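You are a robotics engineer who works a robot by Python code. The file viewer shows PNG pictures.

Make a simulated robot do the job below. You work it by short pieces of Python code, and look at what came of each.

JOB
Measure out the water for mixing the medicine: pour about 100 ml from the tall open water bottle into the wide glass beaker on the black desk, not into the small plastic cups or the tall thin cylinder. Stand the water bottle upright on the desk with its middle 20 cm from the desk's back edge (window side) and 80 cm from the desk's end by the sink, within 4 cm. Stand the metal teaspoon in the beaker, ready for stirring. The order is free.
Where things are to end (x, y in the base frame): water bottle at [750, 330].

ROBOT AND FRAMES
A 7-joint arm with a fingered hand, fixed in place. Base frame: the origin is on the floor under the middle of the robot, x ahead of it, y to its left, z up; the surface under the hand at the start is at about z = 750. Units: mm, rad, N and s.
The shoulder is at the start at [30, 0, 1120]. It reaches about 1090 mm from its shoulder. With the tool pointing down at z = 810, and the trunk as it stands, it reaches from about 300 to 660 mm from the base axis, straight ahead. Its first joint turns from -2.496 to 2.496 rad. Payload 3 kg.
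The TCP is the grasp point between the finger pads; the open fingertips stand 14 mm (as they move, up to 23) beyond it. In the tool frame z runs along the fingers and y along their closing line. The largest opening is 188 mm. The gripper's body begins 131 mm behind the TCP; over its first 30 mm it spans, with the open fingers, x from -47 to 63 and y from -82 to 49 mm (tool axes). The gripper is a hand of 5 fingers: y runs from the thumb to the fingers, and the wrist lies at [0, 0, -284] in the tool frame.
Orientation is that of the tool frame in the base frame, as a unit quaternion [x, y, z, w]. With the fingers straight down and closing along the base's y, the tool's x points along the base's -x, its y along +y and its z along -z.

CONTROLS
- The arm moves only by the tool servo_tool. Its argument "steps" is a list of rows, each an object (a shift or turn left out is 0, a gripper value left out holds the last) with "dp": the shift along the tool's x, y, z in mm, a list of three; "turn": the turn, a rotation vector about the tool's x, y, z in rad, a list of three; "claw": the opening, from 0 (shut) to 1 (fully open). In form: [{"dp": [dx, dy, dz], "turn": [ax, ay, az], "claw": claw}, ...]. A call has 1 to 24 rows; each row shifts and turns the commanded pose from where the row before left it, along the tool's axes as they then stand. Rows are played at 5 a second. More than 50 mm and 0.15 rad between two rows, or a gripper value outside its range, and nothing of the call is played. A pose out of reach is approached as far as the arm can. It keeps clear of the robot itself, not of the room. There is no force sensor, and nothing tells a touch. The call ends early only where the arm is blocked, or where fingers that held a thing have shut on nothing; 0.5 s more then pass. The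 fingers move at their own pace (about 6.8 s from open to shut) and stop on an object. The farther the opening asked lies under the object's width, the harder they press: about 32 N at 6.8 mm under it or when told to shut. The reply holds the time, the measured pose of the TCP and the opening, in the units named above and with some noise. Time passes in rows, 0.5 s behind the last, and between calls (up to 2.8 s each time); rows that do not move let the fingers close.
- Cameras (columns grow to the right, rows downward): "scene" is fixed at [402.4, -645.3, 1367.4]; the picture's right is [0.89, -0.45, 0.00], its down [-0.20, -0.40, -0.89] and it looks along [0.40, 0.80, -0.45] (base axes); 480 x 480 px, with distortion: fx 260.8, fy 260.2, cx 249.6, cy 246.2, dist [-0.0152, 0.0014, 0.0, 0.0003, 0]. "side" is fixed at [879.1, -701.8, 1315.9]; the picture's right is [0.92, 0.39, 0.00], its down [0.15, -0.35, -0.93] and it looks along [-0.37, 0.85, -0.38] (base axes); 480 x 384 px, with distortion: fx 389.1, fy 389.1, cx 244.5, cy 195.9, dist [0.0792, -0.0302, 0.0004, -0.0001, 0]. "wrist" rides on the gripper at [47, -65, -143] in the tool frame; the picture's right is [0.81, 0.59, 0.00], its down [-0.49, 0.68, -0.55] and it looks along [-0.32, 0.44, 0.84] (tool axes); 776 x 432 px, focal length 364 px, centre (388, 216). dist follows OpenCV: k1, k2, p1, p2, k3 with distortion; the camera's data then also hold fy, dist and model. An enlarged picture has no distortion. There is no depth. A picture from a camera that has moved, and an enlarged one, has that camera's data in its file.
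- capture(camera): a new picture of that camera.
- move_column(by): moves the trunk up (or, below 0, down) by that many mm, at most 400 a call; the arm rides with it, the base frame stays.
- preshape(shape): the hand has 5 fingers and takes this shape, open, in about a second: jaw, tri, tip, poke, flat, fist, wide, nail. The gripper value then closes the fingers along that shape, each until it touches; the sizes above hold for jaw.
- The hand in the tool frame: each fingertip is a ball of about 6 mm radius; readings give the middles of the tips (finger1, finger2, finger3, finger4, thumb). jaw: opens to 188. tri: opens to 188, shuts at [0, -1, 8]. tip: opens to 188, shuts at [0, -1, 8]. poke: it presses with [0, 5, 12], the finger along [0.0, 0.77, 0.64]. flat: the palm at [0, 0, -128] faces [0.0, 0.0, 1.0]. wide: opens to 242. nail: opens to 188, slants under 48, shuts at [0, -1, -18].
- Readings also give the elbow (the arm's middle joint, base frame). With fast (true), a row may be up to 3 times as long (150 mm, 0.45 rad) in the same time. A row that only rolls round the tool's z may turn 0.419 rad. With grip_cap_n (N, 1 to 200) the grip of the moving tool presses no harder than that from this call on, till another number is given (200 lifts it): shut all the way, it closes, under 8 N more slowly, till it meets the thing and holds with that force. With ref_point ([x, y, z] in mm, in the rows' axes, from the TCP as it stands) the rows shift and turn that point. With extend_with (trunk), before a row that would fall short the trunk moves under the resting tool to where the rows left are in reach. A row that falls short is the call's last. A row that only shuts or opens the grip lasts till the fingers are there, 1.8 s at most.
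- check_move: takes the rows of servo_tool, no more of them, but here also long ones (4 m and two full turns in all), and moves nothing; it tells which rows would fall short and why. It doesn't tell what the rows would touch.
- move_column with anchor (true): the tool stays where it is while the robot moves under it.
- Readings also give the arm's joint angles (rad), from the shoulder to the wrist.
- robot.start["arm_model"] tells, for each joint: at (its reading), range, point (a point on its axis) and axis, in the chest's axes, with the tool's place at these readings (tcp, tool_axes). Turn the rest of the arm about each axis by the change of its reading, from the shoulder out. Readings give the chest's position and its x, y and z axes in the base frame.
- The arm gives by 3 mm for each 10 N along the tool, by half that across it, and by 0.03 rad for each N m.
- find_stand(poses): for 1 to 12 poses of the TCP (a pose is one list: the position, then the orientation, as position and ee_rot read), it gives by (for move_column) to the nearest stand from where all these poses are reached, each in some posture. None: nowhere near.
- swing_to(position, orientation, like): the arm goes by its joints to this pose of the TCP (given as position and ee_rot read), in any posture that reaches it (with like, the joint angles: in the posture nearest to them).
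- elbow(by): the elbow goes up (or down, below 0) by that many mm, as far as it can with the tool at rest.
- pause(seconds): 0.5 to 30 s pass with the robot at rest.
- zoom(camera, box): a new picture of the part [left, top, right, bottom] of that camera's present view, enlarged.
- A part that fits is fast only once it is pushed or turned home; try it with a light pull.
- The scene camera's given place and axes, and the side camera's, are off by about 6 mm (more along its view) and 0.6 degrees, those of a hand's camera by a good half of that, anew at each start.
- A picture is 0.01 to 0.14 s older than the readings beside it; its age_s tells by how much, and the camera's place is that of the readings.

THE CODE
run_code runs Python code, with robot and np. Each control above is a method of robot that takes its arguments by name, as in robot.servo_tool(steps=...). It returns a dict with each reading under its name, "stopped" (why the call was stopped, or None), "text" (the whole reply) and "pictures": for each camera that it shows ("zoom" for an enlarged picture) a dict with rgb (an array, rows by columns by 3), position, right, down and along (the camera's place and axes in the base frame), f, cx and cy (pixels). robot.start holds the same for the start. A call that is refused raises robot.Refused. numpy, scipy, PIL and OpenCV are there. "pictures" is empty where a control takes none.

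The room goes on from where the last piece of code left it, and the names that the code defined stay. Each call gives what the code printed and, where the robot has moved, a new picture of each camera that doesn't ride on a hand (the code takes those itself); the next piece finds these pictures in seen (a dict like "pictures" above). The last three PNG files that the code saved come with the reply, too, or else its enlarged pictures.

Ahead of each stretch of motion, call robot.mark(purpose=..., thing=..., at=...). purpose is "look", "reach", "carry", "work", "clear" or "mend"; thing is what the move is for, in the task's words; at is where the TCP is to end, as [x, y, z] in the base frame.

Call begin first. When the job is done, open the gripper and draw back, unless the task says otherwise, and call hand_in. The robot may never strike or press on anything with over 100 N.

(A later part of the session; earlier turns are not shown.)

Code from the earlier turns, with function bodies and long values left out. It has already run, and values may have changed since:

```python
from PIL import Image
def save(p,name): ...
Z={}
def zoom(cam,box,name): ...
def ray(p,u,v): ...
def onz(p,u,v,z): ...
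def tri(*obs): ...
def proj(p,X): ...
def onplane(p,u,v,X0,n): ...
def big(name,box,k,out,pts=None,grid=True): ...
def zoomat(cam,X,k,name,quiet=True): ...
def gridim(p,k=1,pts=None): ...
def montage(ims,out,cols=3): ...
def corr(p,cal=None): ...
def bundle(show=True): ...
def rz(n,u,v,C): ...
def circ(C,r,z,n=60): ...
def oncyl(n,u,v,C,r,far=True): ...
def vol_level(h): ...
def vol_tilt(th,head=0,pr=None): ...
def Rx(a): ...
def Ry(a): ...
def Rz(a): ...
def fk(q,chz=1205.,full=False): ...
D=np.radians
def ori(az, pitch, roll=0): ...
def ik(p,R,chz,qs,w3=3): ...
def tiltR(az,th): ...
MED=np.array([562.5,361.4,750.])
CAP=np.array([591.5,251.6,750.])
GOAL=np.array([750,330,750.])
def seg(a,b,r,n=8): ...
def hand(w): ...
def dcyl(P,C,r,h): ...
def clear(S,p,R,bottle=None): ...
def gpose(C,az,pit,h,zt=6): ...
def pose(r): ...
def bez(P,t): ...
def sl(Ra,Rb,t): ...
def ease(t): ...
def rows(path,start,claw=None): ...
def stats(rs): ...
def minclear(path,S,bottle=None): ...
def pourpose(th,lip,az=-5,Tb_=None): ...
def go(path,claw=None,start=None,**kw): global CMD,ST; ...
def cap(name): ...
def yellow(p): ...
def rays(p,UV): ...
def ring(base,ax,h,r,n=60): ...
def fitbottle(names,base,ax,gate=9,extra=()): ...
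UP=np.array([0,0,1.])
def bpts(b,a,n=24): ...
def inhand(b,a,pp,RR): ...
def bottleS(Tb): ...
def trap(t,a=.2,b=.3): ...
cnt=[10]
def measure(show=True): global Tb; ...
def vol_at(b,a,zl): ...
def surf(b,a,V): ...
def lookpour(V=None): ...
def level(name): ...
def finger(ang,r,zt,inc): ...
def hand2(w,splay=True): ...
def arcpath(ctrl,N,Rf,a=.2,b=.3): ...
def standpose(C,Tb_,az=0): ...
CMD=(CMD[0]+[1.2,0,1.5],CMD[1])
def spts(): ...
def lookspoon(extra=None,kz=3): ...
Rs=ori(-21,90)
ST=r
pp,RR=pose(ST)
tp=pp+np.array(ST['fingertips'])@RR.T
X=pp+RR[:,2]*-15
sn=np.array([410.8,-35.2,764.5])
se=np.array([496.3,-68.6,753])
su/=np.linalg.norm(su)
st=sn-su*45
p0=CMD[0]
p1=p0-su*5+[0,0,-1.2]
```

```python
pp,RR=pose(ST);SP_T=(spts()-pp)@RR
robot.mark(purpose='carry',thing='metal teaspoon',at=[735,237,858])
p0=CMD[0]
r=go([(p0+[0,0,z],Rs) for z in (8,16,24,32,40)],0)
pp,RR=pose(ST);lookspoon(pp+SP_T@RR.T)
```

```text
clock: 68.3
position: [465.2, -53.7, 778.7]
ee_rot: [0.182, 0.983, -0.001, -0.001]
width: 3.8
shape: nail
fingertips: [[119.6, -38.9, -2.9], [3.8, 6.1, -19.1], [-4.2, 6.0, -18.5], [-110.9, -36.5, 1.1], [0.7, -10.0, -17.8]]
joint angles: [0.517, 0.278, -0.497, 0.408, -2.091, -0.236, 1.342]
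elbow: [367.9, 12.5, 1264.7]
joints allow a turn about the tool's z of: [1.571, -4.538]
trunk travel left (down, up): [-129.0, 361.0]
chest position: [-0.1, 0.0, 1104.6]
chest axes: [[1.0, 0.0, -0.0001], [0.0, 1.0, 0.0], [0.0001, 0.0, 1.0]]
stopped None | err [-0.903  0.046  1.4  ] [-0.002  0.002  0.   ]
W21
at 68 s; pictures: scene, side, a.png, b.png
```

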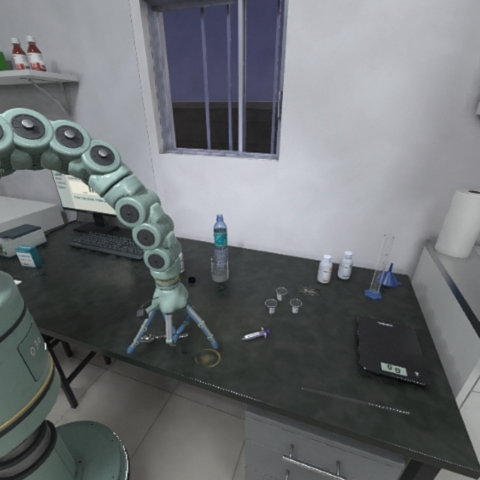

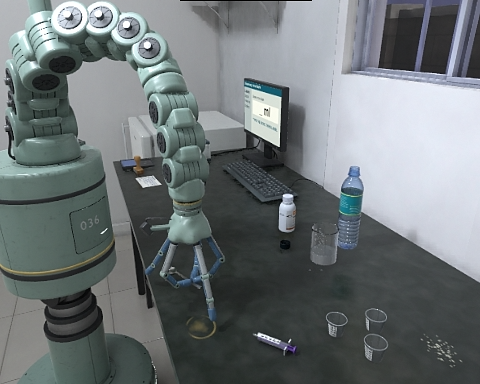

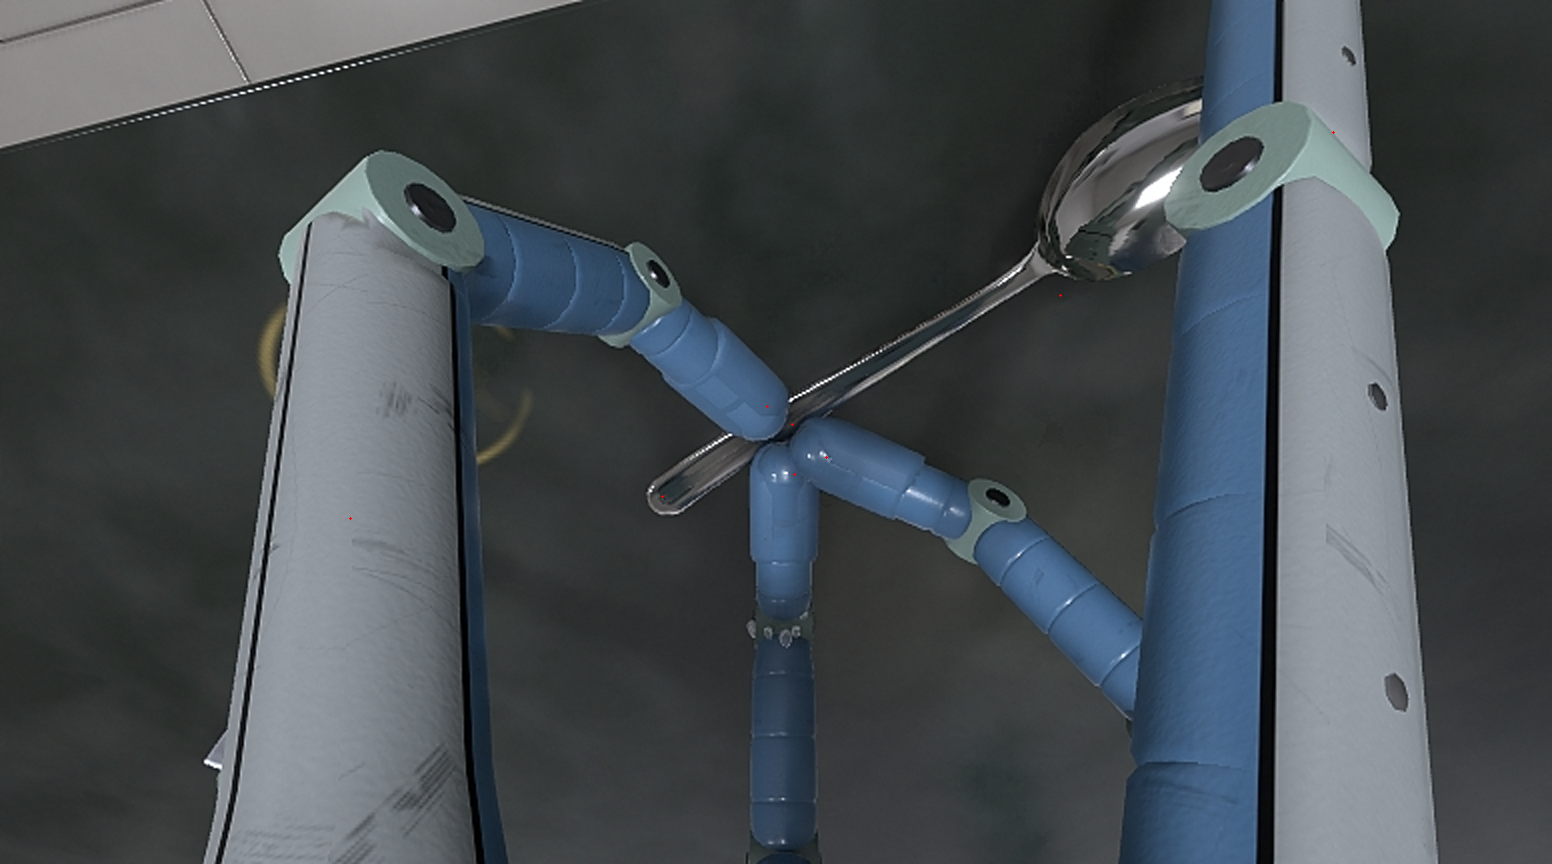

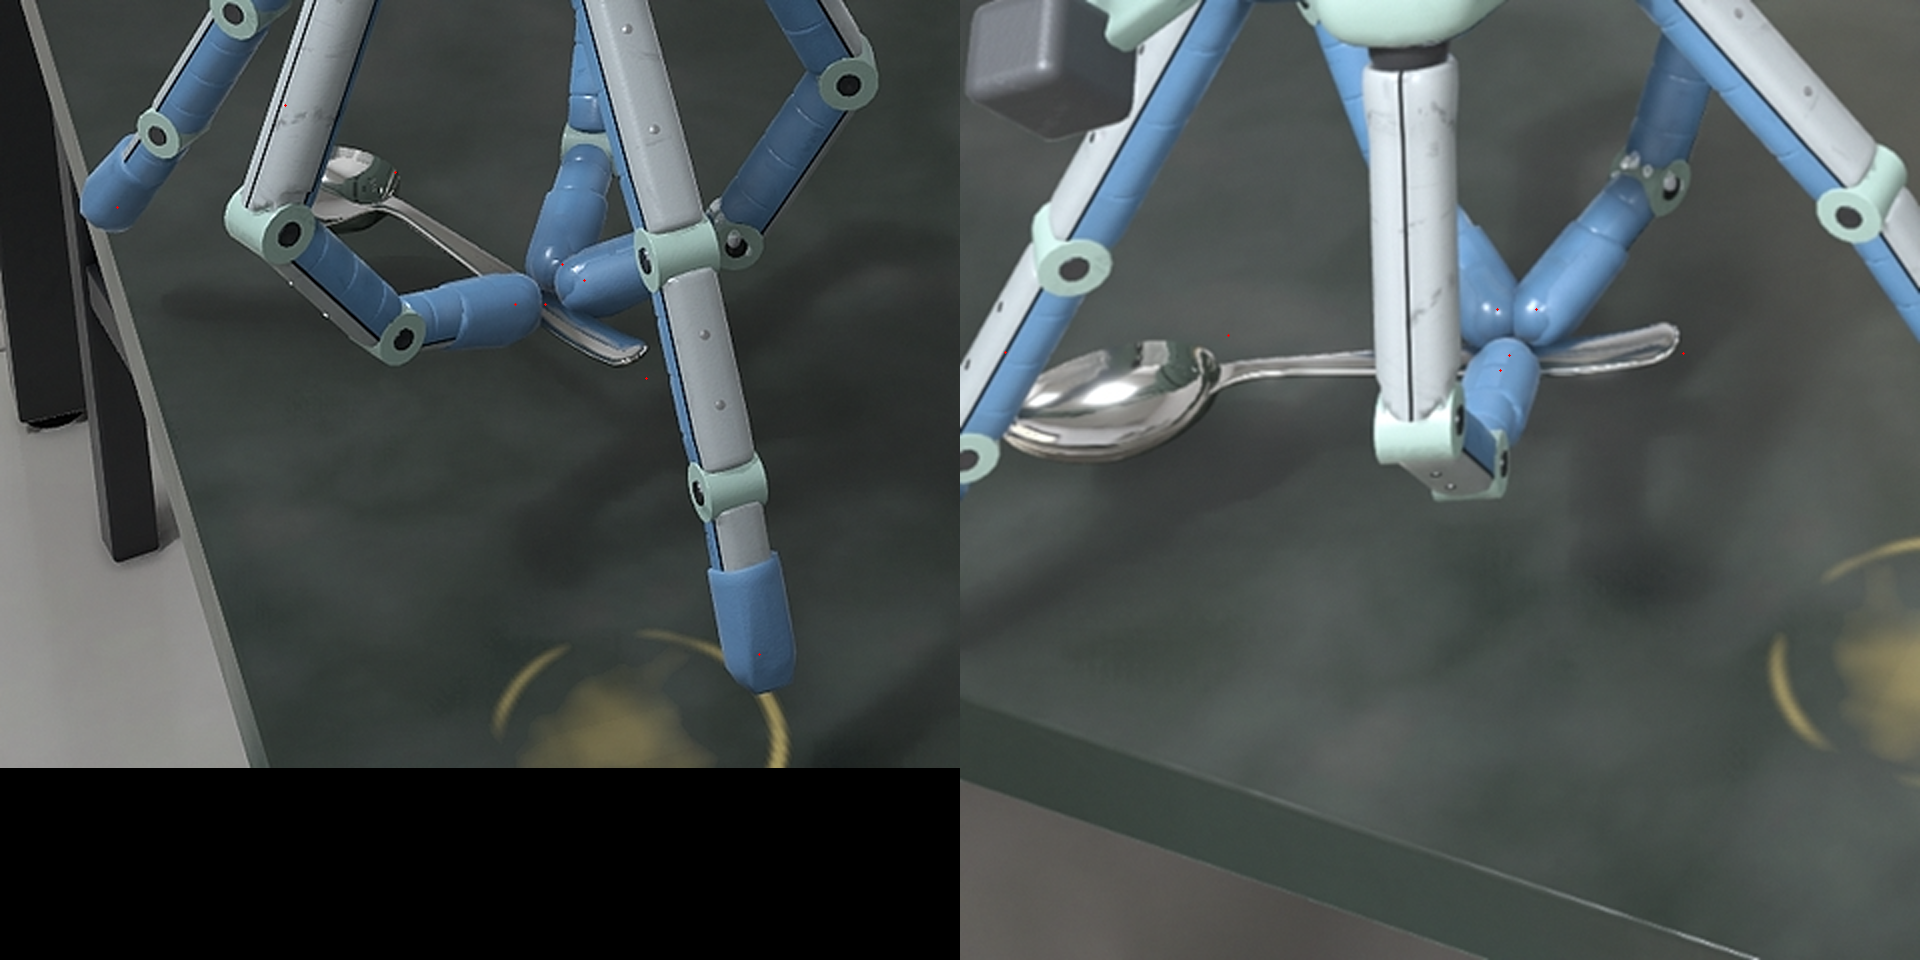

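```python
pp,RR=pose(ST)
n_,e1=tri((corr('W21'),1043/2,263/2),(corr('C21'),(1224-960)/2,374/2),(corr('S21'),386/2,203/2))
e_,e2=tri((corr('W21'),654/2,506/2),(corr('C21'),(1677-960)/2,337/2),(corr('S21'),640/2,356/2))
print(n_,e1,e_,e2,np.linalg.norm(n_-e_),(n_-pp)@RR,(e_-pp)@RR)
print('thumb joints',[(tri((corr('S21'),*np.array(a)/2),(corr('W21'),*np.array(b)/2))[0]-pp)@RR for a,b in [((289,232),(431,207)),((403,338),(656,272))]])
# spoon model: (s, lateral, height over desk)
SPM=[(s,y,h) for s,h,w in [(45,14,5),(57,13.5,5),(64,12.3,5),(70,11,6),(77,9.8,6.5),(83,8.5,7),(90,7.2,8),(96,6,8.5),(103,4.6,9),(110,3.3,9.5),(120,2,9.5),(130,2,9.5),(137,3,6)] for y in (-w/2,w/2)]
for t in np.linspace(0,2*np.pi,20,endpoint=False): SPM+=[(22.5-23.5*np.cos(t),14.5*np.sin(t),12),(22.5-15*np.cos(t),9*np.sin(t),3.5)]
SPM=np.array(SPM+[(22,0,0)])
def spoonS(nT,eT,yT=np.array([0,1.,0])):
    d=(eT-nT)/np.linalg.norm(eT-nT);y=yT-d*(yT@d);y/=np.linalg.norm(y);F=np.stack([d,y,np.cross(d,y)],1)
    n0=np.array([45,0,14.]);d0=np.array([92,0,-11.]);d0/=np.linalg.norm(d0);F0=np.stack([d0,[0,1,0],np.cross(d0,[0,1,0])],1)
    return nT+(SPM-n0)@F0@F.T
SP=spoonS((n_-pp)@RR,(e_-pp)@RR);print('tip in tool',SP[26])
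def hand3(w,splay):
    S=[]
    for ang in (54,126,270): S+=finger(ang,w/2+6,-18,D(70))
    for ang in (-18,198): S+=finger(ang,145,-19,D(-43)) if splay else finger(ang,109,5,D(-12))
    S+=[np.r_[0,0,-160,48],np.r_[0,0,-215,35],np.r_[0,0,-260,50],np.r_[0,0,-284,55],np.r_[49,-68,-152,26]]
    return np.array(S)
print(np.array(finger(270,10,-18,D(70)))[[8,16]])
K=np.array([706.3,228,750.])
HS=np.vstack([hand3(4,False),hand3(22,True),np.array(finger(-18,127,-5,D(-28)))])
def dwall(P): return np.hypot(np.abs(np.linalg.norm(P[:,:2]-K[:2],axis=1)-34),np.maximum(P[:,2]-843,0))-1.5
def evalins(p,R,SP):
    P=p+SP@R.T;H=p+HS[:,:3]@R.T;r=HS[:,3];rad=np.linalg.norm(P[:,:2]-K[:2],axis=1)
    ins=np.where(P[:,2]<844,32.5-rad,dwall(P))
    return P[:,2].min()-751,ins.min(),(dwall(H)-r).min(),(H[:,2]-750-r).min(),(dcyl(H,GOAL,30,237)-r).min(),(dcyl(H,CAP,17,16)-r).min(),(dcyl(H,MED,26,114)-r).min()
from scipy.optimize import minimize
def optins(az,SP,x0,mg=(3,6,5,20,15,20)):
    def cost(x):
        e=evalins(K+x[:3],ori(az,x[3],x[4]),SP);return abs(e[0]-1)+sum(5*max(0,m-v) for m,v in zip(mg,e[1:]))+.01*abs(x[4])
    s=minimize(cost,x0,method='Nelder-Mead',options=dict(maxfev=1500,initial_simplex=np.vstack([x0,x0+np.eye(5)*8])));return s.x,s.fun
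for az in (0,):
  for x0 in ([15,10,100,28,-15],[15,-10,100,20,20],[0,0,110,15,0],[30,0,100,35,0],[10,-15,105,10,25]):
    x,f=optins(az,SP,np.array(x0,float));print(az,x,round(f,1),np.array(evalins(K+x[:3],ori(az,x[3],x[4]),SP)))
```

```text
[409.96  -36.467 794.121] [0.2, 0.3, 0.2] [496.405 -69.071 795.682] [0.3, 0.1, 0.4] 92.40220850092963 [ 57.773  -3.722 -15.32 ] [-34.612  -3.22  -17.03 ]
thumb joints [array([  1.731, -69.88 , -63.929]), array([  1.929, -42.529, -22.923])]
tip in tool [103.064  -3.969  -7.034]
[[ -0.    -72.581 -69.577   9.   ]
 [ -0.    -42.889 -29.971   8.   ]]
0 [ 16.493  23.779 127.557  12.038 -23.882] 44.2 [36.681  3.     4.341 17.937 22.799 66.948 47.946]
0 [ 15.819  10.326 129.298  12.089 -13.932] 45.3 [32.892  3.     3.389  4.948 31.011 66.842 60.69 ]
0 [ 12.998  15.203 132.152   8.296 -18.011] 43.5 [36.092  3.     4.345 10.829 31.2   67.979 53.008]
0 [ 39.347   1.438 126.983  23.656  -8.896] 47.8 [36.099  2.935  3.546  8.157 20.    79.953 83.495]
0 [ 13.94   14.084 132.632   8.516 -17.343] 43.4 [36.303  3.     4.41  10.473 31.039 68.503 54.466]
at 68 s; pictures: none, as the robot has not moved
```

```python
def nailfinger(ang,dr):
    e=np.array([np.cos(D(ang)),np.sin(D(ang))]);P=[np.r_[e*x[0],x[1]] for x in ((38.5,-133),(69+dr*.6,-65),(41.5+dr,-23.5),(8.5+dr,-18))];S=[]
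    for i in range(3): S+=seg(P[i],P[i+1],(9,8.5,7.5)[i])
    return S
def hand3(dr,splay):
    S=[]
    for ang in (54,126,270): S+=nailfinger(ang,dr)
    for ang in (-18,198): S+=finger(ang,145,-19,D(-43)) if splay else finger(ang,109,5,D(-12))
    S+=[np.r_[0,0,-160,48],np.r_[0,0,-215,35],np.r_[0,0,-260,50],np.r_[0,0,-284,55],np.r_[49,-68,-152,26]]
    return np.array(S)
from scipy.optimize import differential_evolution
def optins(SP,mg=(3,4,3,15,15,20),azr=(-30,20),rr=(-45,45)):
    def cost(x):
        e=evalins(K+x[:3],ori(x[5],x[3],x[4]),SP);return abs(e[0]-1)+sum(8*max(0,m-v) for m,v in zip(mg,e[1:]))+.01*abs(x[5])
    s=differential_evolution(cost,[(-30,60),(-40,50),(90,150),(-5,50),rr,azr],seed=1,maxiter=120,popsize=14,tol=1e-3,polish=False);return s.x,s.fun
HSA=np.vstack([hand3(0,False),hand3(7,True),np.array(finger(-18,127,-5,D(-28)))]);HSB=np.vstack([hand3(0,False),hand3(5,False)])
for HS in (HSA,HSB):
    x,f=optins(SP);print(x,round(f,1),np.array(evalins(K+x[:3],ori(x[5],x[3],x[4]),SP)))
```

```text
[-15.43   29.281 114.432  -4.887 -29.843  14.447] 23.8 [24.454  3.001  3.974  7.848 48.199 23.636 33.582]
[ -7.563  31.896 114.295  -4.867 -29.624  -0.   ] 23.2 [24.127  2.996  3.998 33.52  35.349 33.813 23.297]
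at 68 s; pictures: none, as the robot has not moved
```

```python
HS=HSA
def optins(SP,mg=(3,4,4,15,15,25),azr=(-5,12),rr=(-32,0),pr=(0,20)):
    def cost(x):
        e=evalins(K+x[:3],ori(x[5],x[3],x[4]),SP);return abs(e[0]-1)+sum(8*max(0,m-v) for m,v in zip(mg,e[1:]))+.01*abs(x[5])
    s=differential_evolution(cost,[(-30,60),(-40,50),(90,150),pr,rr,azr],seed=1,maxiter=120,popsize=14,tol=1e-3,polish=False);return s.x,s.fun
for pr in ((0,20),(5,20),(10,20)):
    x,f=optins(SP,pr=pr);print(x,round(f,1),np.array(evalins(K+x[:3],ori(x[5],x[3],x[4]),SP)))
    if pr[0]==0: XI=x
Ri=ori(XI[5],XI[3],XI[4]);pi_=K+XI[:3]
ax_s=Ri@(SP[26]-SP[17]);ax_s/=np.linalg.norm(ax_s);tipI=pi_+Ri@SP[26];print(ax_s,tipI-K)
Rh=ori(XI[5],10,-18);ph=K+[0,0,118]-Rh@SP[26]
p0,Ra=CMD
pathC=arcpath([p0,p0+[20,10,150],ph+[-90,-100,70],ph],24,lambda t:sl(Ra,Rh,trap(np.clip(t/.95,0,1),.3,.3)),.25,.3)
SPS=np.c_[SP,np.zeros(len(SP))]
print(ph,stats(rows(pathC,CMD)),minclear(pathC,hand3(0,False),GOAL),minclear(pathC,SPS,GOAL))
print(robot.check_move(steps=rows(pathC[1::2]+[(pi_,Ri),(pi_+[-40,0,70],Ri),(pi_+[-130,-20,160],ori(5,20,-10))],CMD))['text'])
q=np.array(ST['joint angles'])
for p,R in pathC+[(pi_,Ri)]:
    q,e=ik(p,R,1104.3,q);print(p,q,e)
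```

```text
[ -3.237  34.688 114.212   0.008 -31.957   3.234] 26.2 [26.441  2.982  3.928 12.926 21.563 36.602 26.792]
[  1.682  33.371 117.437   5.035 -30.323   4.732] 30.6 [29.147  3.097  3.701 15.063 15.281 45.212 36.255]
[ 12.942  30.336 120.486  10.064 -28.853  -4.103] 33.3 [32.578  2.985  3.809 18.172 15.191 63.304 26.265]
[ 0.098 -0.564 -0.82 ] [ -7.004 -23.534  28.869]
[727.987 264.906 962.101] (24, np.float64(29.1), np.float64(0.097)) {'desk': 16.1, 'med': 94.6, 'cap': 141.5, 'beaker': 21.4, 'kbd': 304.5, 'wall': 223.2, 'bottle': 27.0} {'desk': 27.6, 'med': 161.5, 'cap': 140.1, 'beaker': 22.7, 'kbd': 407.8, 'wall': 249.9, 'bottle': 46.2}
every row is in reach
fingertips at the last pose, as now bent (base frame): [[537.0, 180.0, 920.0], [553.0, 247.0, 1025.0], [556.0, 248.0, 1033.0], [614.0, 231.0, 1132.0], [557.0, 232.0, 1032.0]]
[466.451 -53.56  779.813] [ 0.507  0.274 -0.495  0.413 -2.069 -0.234  1.321] 0.0
[467.603 -52.808 787.08 ] [ 0.481  0.264 -0.491  0.425 -2.026 -0.23   1.273] 0.0
[469.955 -50.895 798.944] [ 0.438  0.249 -0.483  0.442 -1.964 -0.224  1.201] 0.0
[474.103 -46.916 815.042] [ 0.38   0.23  -0.472  0.463 -1.889 -0.216  1.115] 0.0
[480.729 -39.822 834.718] [ 0.31   0.208 -0.458  0.486 -1.808 -0.206  1.024] 0.0
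[490.462 -28.634 857.027] [ 0.229  0.186 -0.446  0.508 -1.721 -0.193  0.935] 0.0
[502.64  -14.001 879.035] [ 0.139  0.166 -0.437  0.529 -1.606 -0.176  0.829] 0.0
[516.102   2.611 898.782] [ 0.05   0.151 -0.439  0.547 -1.454 -0.16   0.706] 0.0
[530.563  20.738 916.376] [-0.03   0.141 -0.462  0.56  -1.27  -0.152  0.587] 0.0
[545.821  40.046 931.926] [-0.104  0.137 -0.507  0.569 -1.077 -0.151  0.493] 0.0
[561.736  60.287 945.508] [-0.169  0.137 -0.563  0.574 -0.895 -0.152  0.432] 0.0
[578.206  81.274 957.161] [-0.222  0.143 -0.626  0.575 -0.727 -0.151  0.395] 0.0
[595.157 102.856 966.875] [-0.271  0.157 -0.628  0.572 -0.472 -0.129  0.174] 0.0
[612.53  124.904 974.592] [-0.303  0.174 -0.628  0.564 -0.116 -0.113 -0.158] 0.0
[630.274 147.292 980.193] [-0.316  0.194 -0.628  0.55   0.317 -0.112 -0.581] 0.0
[648.331 169.884 983.494] [-0.307  0.218 -0.628  0.53   0.717 -0.129 -0.991] 0.0
[666.565 192.429 984.227] [-0.273  0.244 -0.628  0.503  0.998 -0.159 -1.308] 0.0
[683.138 212.612 982.398] [-0.236  0.272 -0.612  0.475  1.143 -0.198 -1.535] 0.0
[697.14  229.368 978.749] [-0.202  0.299 -0.592  0.449  1.198 -0.235 -1.686] 0.0
[708.487 242.696 974.161] [-0.171  0.325 -0.575  0.426  1.209 -0.266 -1.793] 0.0
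[717.175 252.715 969.508] [-0.147  0.346 -0.56   0.408  1.2   -0.289 -1.869] 0.0
[723.263 259.621 965.577] [-0.132  0.361 -0.548  0.394  1.188 -0.303 -1.922] 0.0
[726.842 263.631 962.98 ] [-0.126  0.369 -0.539  0.386  1.181 -0.308 -1.955] 0.0
[727.987 264.906 962.101] [-0.125  0.371 -0.535  0.383  1.18  -0.309 -1.965] 0.0
[703.063 262.688 864.212] [-0.126  0.544 -0.425  0.343  0.92  -0.503 -2.282] 0.0
at 68 s; pictures: scene, side
```

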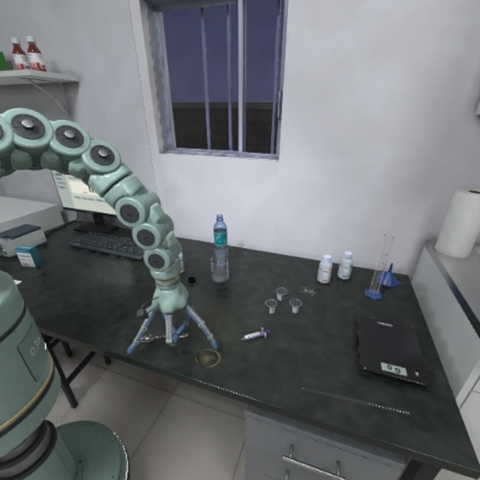

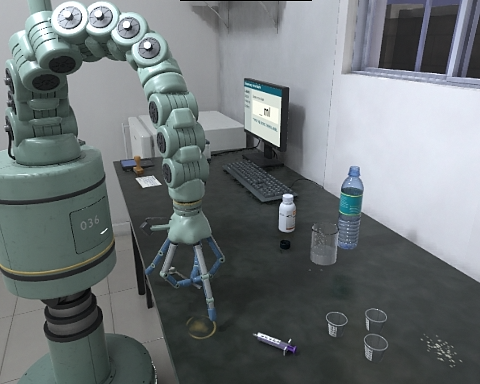

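```python
r=robot.pause(seconds=2);print(r['text']);ST=r
pp,RR=pose(ST);lookspoon(pp+SP@RR.T)
```

```text
clock: 70.3
position: [465.2, -53.6, 778.9]
ee_rot: [0.182, 0.983, -0.001, -0.002]
width: 3.8
shape: nail
fingertips: [[119.6, -38.9, -2.9], [3.8, 6.1, -19.1], [-4.2, 6.0, -18.5], [-109.6, -36.5, 1.5], [0.7, -10.0, -17.8]]
joint angles: [0.518, 0.278, -0.497, 0.408, -2.093, -0.236, 1.346]
elbow: [367.9, 12.5, 1264.7]
trunk travel left (down, up): [-129.0, 361.0]
chest position: [-0.2, 0.0, 1104.6]
chest axes: [[1.0, 0.0, 0.0], [0.0, 1.0, 0.0], [0.0, 0.0, 1.0]]
W22
at 70 s; pictures: scene, side, a.png, b.png
```

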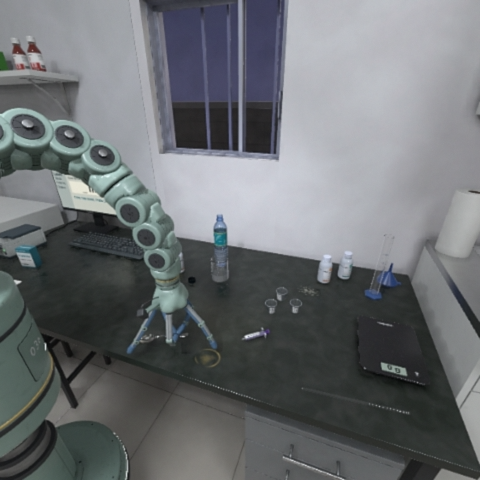

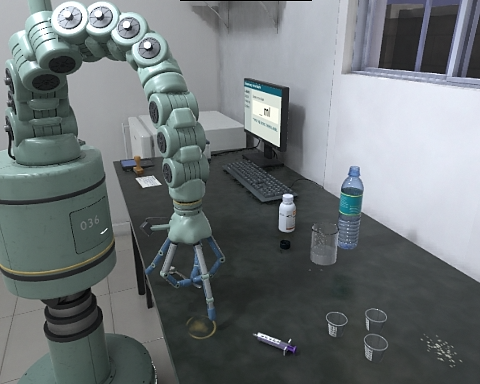

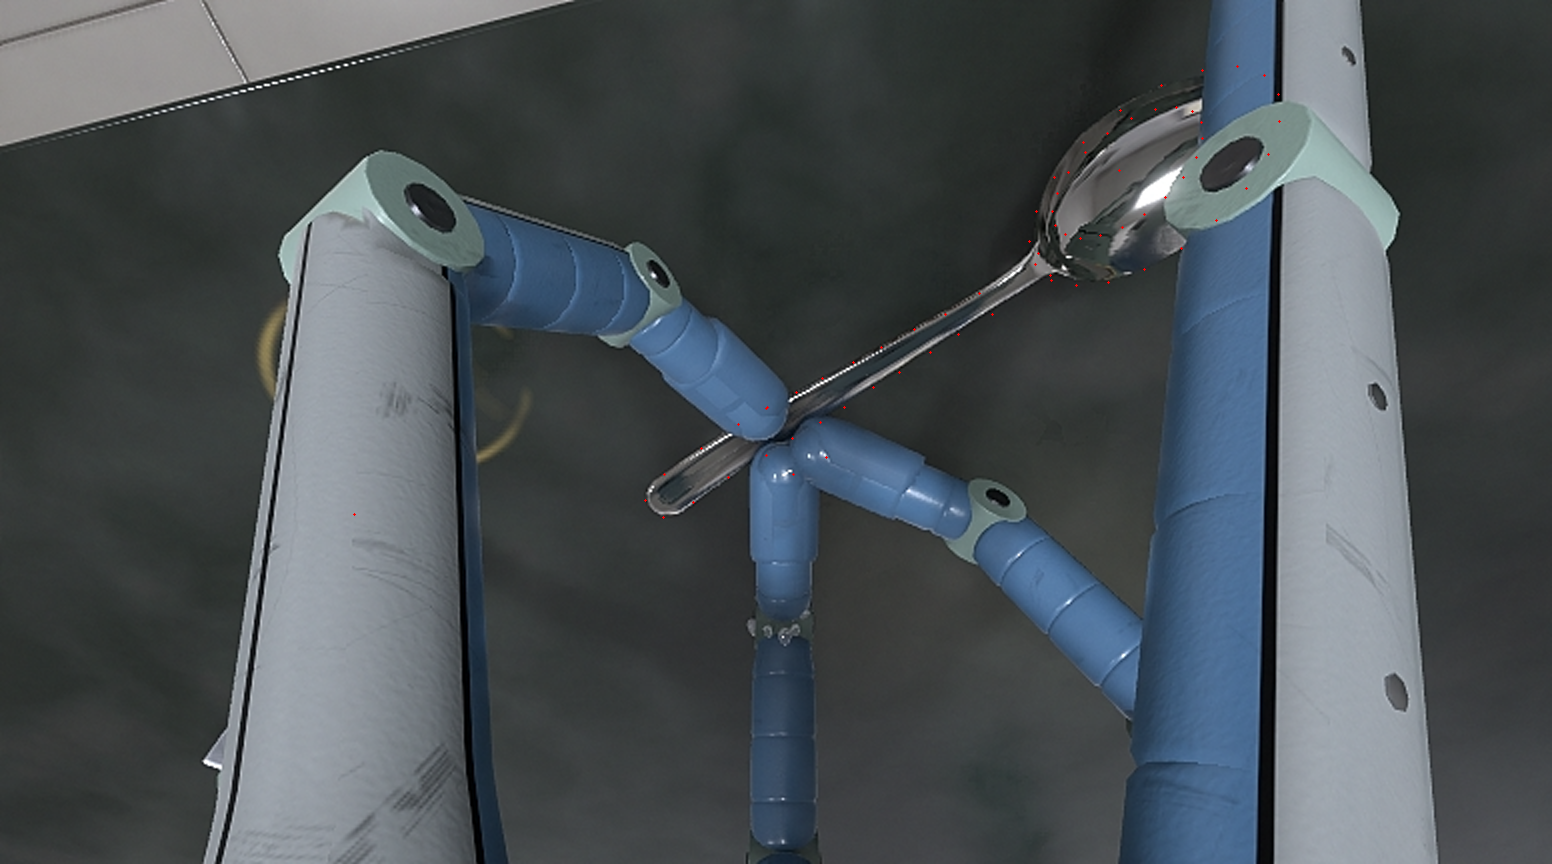

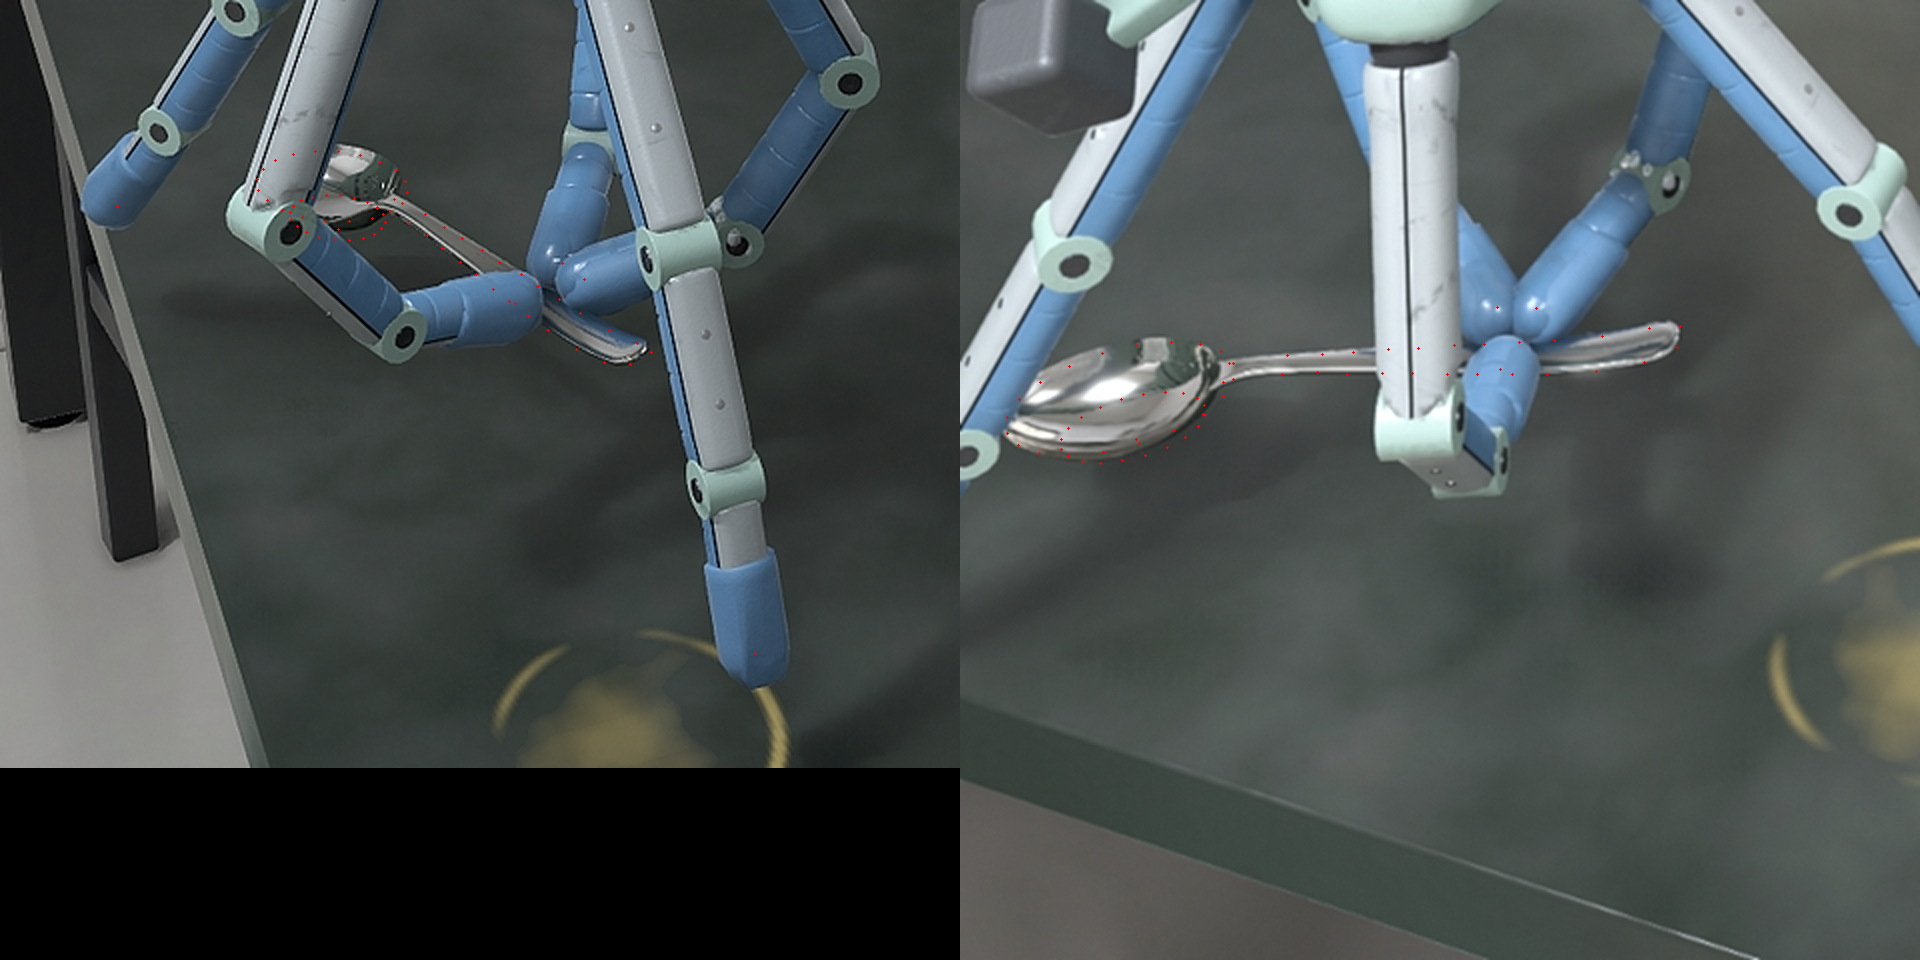

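```python
def hand3(dr,splay,r1=(126,-3,-27)):
    S=[]
    for ang in (54,126,270): S+=nailfinger(ang,dr)
    S+=finger(-18,145,-19,D(-43)) if splay else finger(-18,r1[0],r1[1],D(r1[2]))
    S+=finger(198,145,-19,D(-43)) if splay else finger(198,115,2,D(-18))
    S+=[np.r_[0,0,-160,48],np.r_[0,0,-215,35],np.r_[0,0,-260,50],np.r_[0,0,-284,55],np.r_[49,-68,-152,26]]
    return np.array(S)
HS=np.vstack([hand3(0,False),hand3(7,True)])
x,f=optins(SP,mg=(3,4,4,15,15,25),pr=(0,20));print(x,round(f,1),np.array(evalins(K+x[:3],ori(x[5],x[3],x[4]),SP)));XI=x
Ri=ori(XI[5],XI[3],XI[4]);pi_=K+XI[:3]
Rh=ori(XI[5],8,-24);ph=K+[-2,-16,112]-Rh@SP[26]
p0,Ra=CMD
pathC=arcpath([p0,p0+[40,20,130],ph+[-90,-100,70],ph],24,lambda t:sl(Ra,Rh,trap(np.clip(t/.97,0,1),.3,.3)),.25,.3)
print(ph,stats(rows(pathC,CMD)),minclear(pathC,hand3(0,False),GOAL),minclear(pathC,SPS,GOAL))
print(robot.check_move(steps=rows(pathC,CMD))['text'])
```

```text
[  1.317  35.225 110.018   8.892 -27.276   2.292] 19.4 [20.371  2.998  4.02   4.146 15.024 47.224 33.952]
[722.307 258.303 952.659] (24, np.float64(27.9), np.float64(0.099)) {'desk': 20.3, 'med': 88.7, 'cap': 135.1, 'beaker': 16.2, 'kbd': 293.4, 'wall': 228.4, 'bottle': 25.3} {'desk': 27.4, 'med': 166.5, 'cap': 136.3, 'beaker': 16.2, 'kbd': 413.8, 'wall': 257.3, 'bottle': 49.1}
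every row is in reach
fingertips at the last pose, as now bent (base frame): [[708.0, 173.0, 860.0], [702.0, 262.0, 949.0], [703.0, 265.0, 956.0], [739.0, 271.0, 1065.0], [704.0, 249.0, 959.0]]
at 70 s; pictures: scene, side
```

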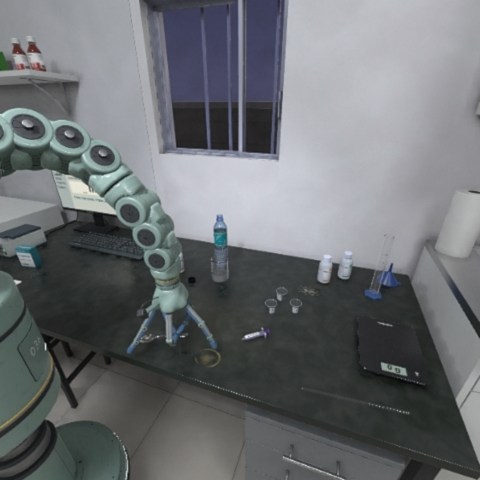

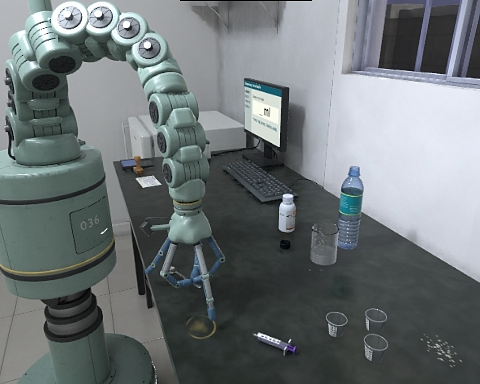

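```python
robot.mark(purpose='carry',thing='metal teaspoon',at=[float(v) for v in pi_])
r=go(pathC,0)
def lookins():
    n=cnt[0];cnt[0]+=1;w,s,c=f'W{n}',f'S{n}',f'C{n}';print(w)
    pp,RR=pose(ST);tp=pp+np.array(ST['fingertips'])@RR.T;X=(pp+K+[0,0,50])/2
    P=np.vstack([tp,pp+SP[::2]@RR.T,circ(K,35,843.5,24)])
    cap(w);zoomat('side',X,4,s);zoomat('scene',X,7.5,c)
    Image.fromarray(gridim(Z[w],2,proj(corr(w),P))).save('a.png')
    montage([gridim(Z[k],2,proj(corr(k),P)) for k in (s,c)],'b.png')
lookins()
```

```text
clock: 75.7
position: [721.4, 258.9, 952.3]
ee_rot: [-0.17, 0.736, -0.123, 0.643]
width: 3.8
shape: nail
fingertips: [[119.2, -38.2, -2.7], [3.8, 6.1, -19.1], [-4.8, 5.9, -18.5], [-108.8, -35.1, 2.3], [0.7, -10.0, -17.8]]
joint angles: [-0.576, 0.394, -0.068, 0.445, -2.459, 0.419, 1.082]
elbow: [337.3, 230.6, 1189.4]
joints allow a turn about the tool's z of: [2.094, -4.014]
trunk travel left (down, up): [-129.0, 361.0]
chest position: [-0.1, -0.1, 1103.8]
chest axes: [[1.0, 0.0, -0.0001], [0.0, 1.0, 0.0001], [0.0001, -0.0001, 1.0]]
stopped None | err [-0.907  0.597 -0.359] [ 0.003  0.003 -0.002]
W23
at 76 s; pictures: scene, side, a.png, b.png
```

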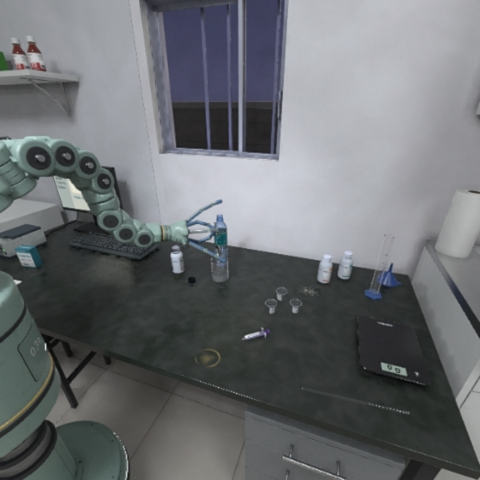

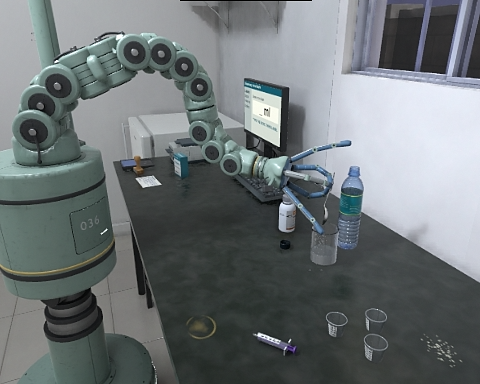

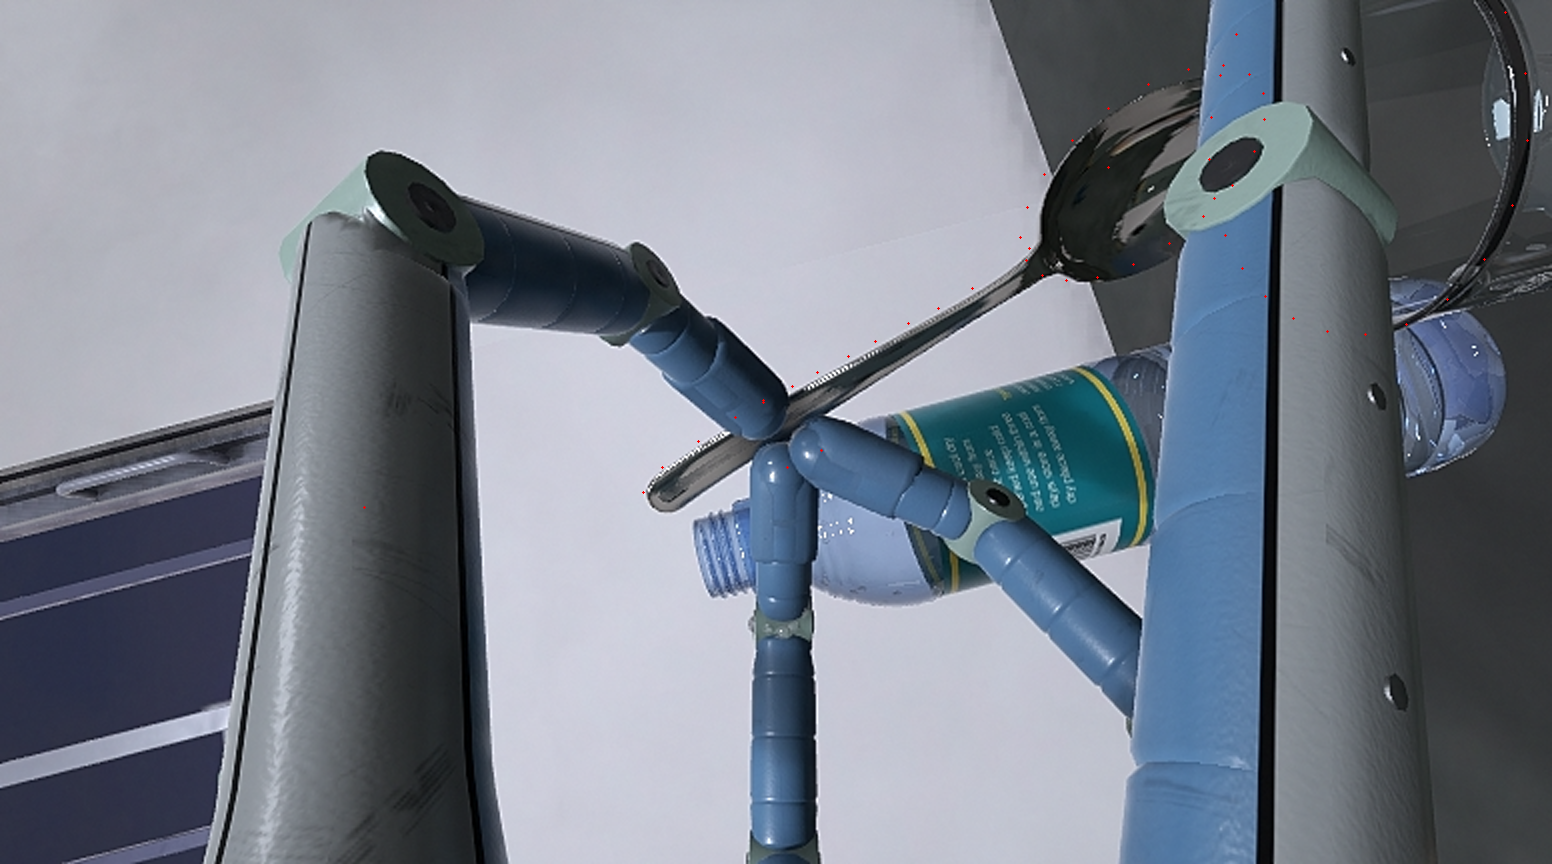

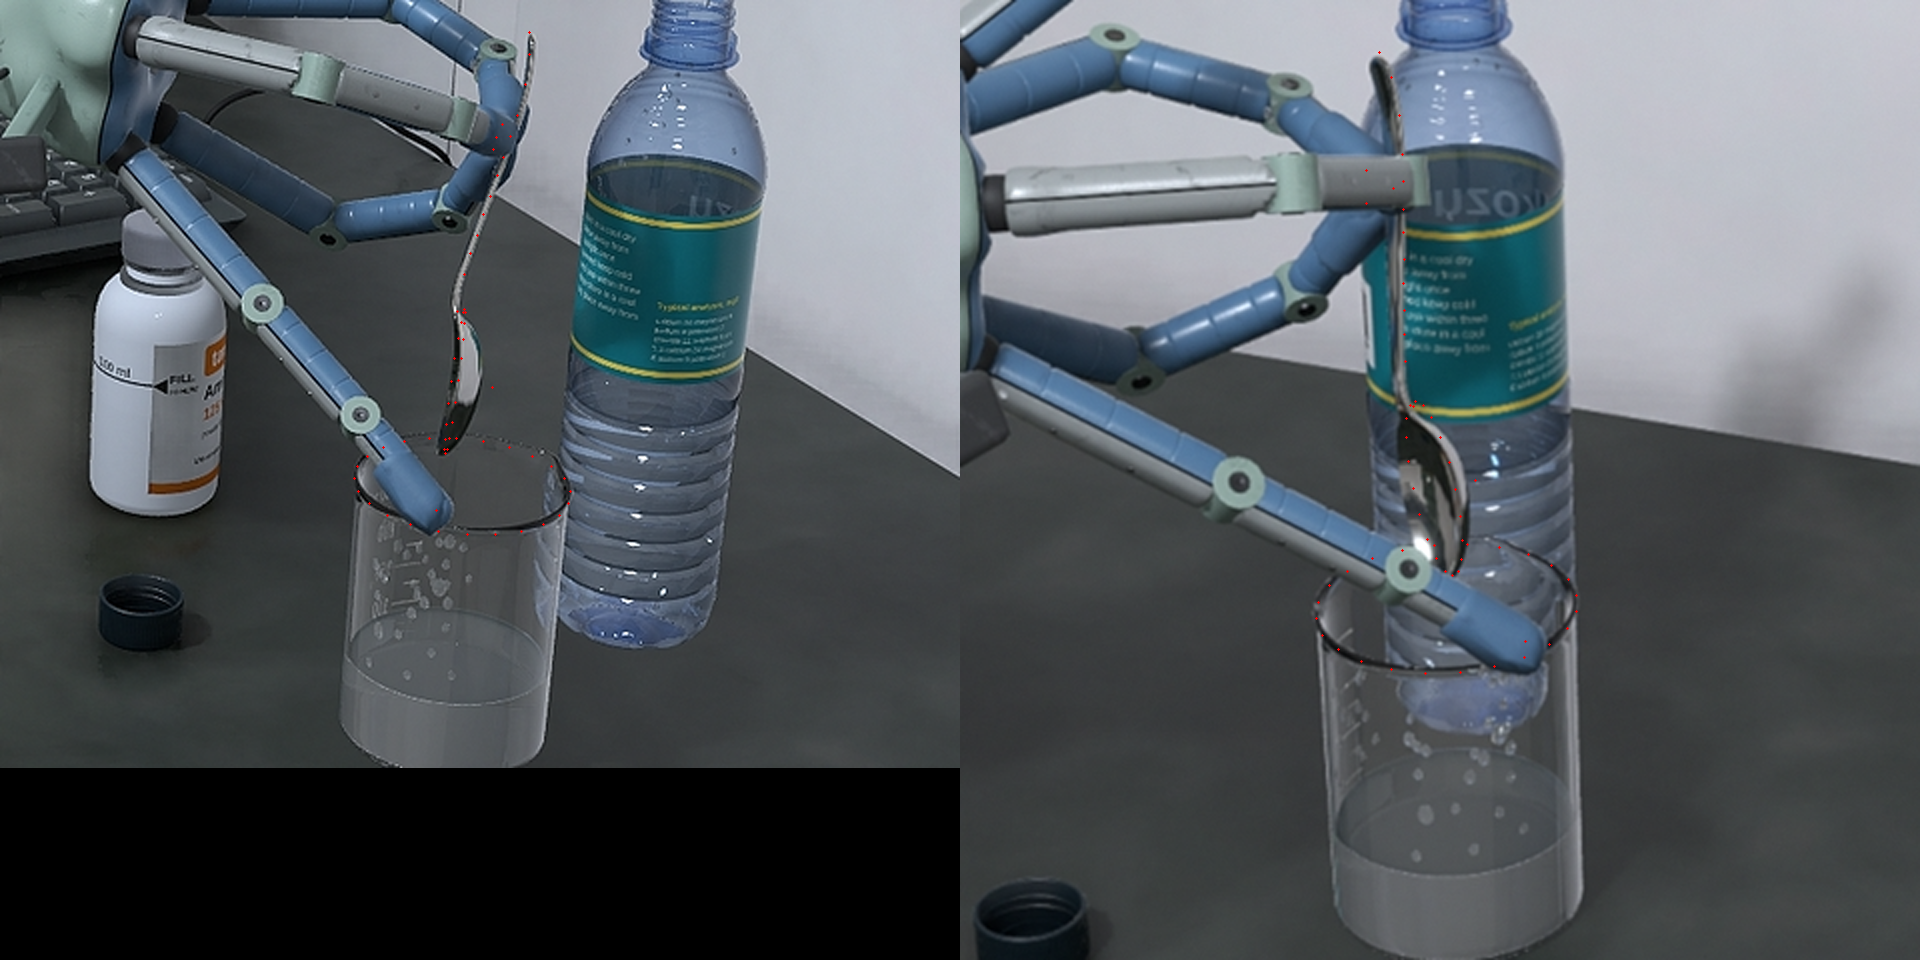

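```python
p0,Ra=CMD;pf=pi_+[0.5,0,1.5]
pathD=arcpath([p0,p0+[-3,0,-45],pf+[0,-1,35],pf],12,lambda t:sl(Ra,Ri,ease(t)),.25,.5)
HS=hand3(0,False)
E=np.array([evalins(p,R,SP) for p,R in pathD]);print(E.round(1))
if E[:,1:].min()>2.5:
    r=go(pathD,0);lookins()
```

```text
[[108.2  22.9  16.3 100.3  22.2 133.4  80.1]
 [102.1  18.1  13.3  94.4  22.6 128.3  76.4]
 [ 92.1  12.5   9.9  84.6  23.5 118.9  70.8]
 [ 80.2   9.1   9.2  72.9  25.  107.   64.2]
 [ 68.5   8.3   9.9  61.5  27.   95.2  58.7]
 [ 56.9   7.6  10.5  50.2  27.3  83.5  51.4]
 [ 46.2   6.7  10.9  39.8  20.4  73.1  45. ]
 [ 37.4   6.1  11.3  31.3  17.   64.9  40.4]
 [ 30.6   5.6   9.7  24.7  16.   58.8  37.4]
 [ 25.7   5.2   7.2  20.1  15.4  54.3  35.5]
 [ 22.8   4.6   5.6  17.3  15.   51.6  34.6]
 [ 21.9   4.1   5.2  16.4  14.8  50.8  34.3]]
clock: 78.4
position: [706.0, 264.0, 859.9]
ee_rot: [-0.193, 0.735, -0.141, 0.634]
width: 3.8
shape: nail
fingertips: [[119.2, -38.2, -2.7], [3.8, 6.1, -19.1], [-4.8, 5.9, -18.5], [-108.8, -35.1, 2.3], [0.7, -10.0, -17.8]]
joint angles: [-0.567, 0.48, -0.094, 0.403, -2.416, 0.445, 1.056]
elbow: [335.7, 242.1, 1110.7]
joints allow a turn about the tool's z of: [1.92, -4.014]
trunk travel left (down, up): [-129.0, 361.0]
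chest position: [-0.2, 0.0, 1103.8]
chest axes: [[1.0, 0.0, 0.0], [0.0, 1.0, -0.0001], [0.0, 0.0001, 1.0]]
stopped None | err [-2.117  0.775 -1.618] [ 0.     0.001 -0.002]
W24
at 78 s; pictures: scene, side, a.png, b.png
```

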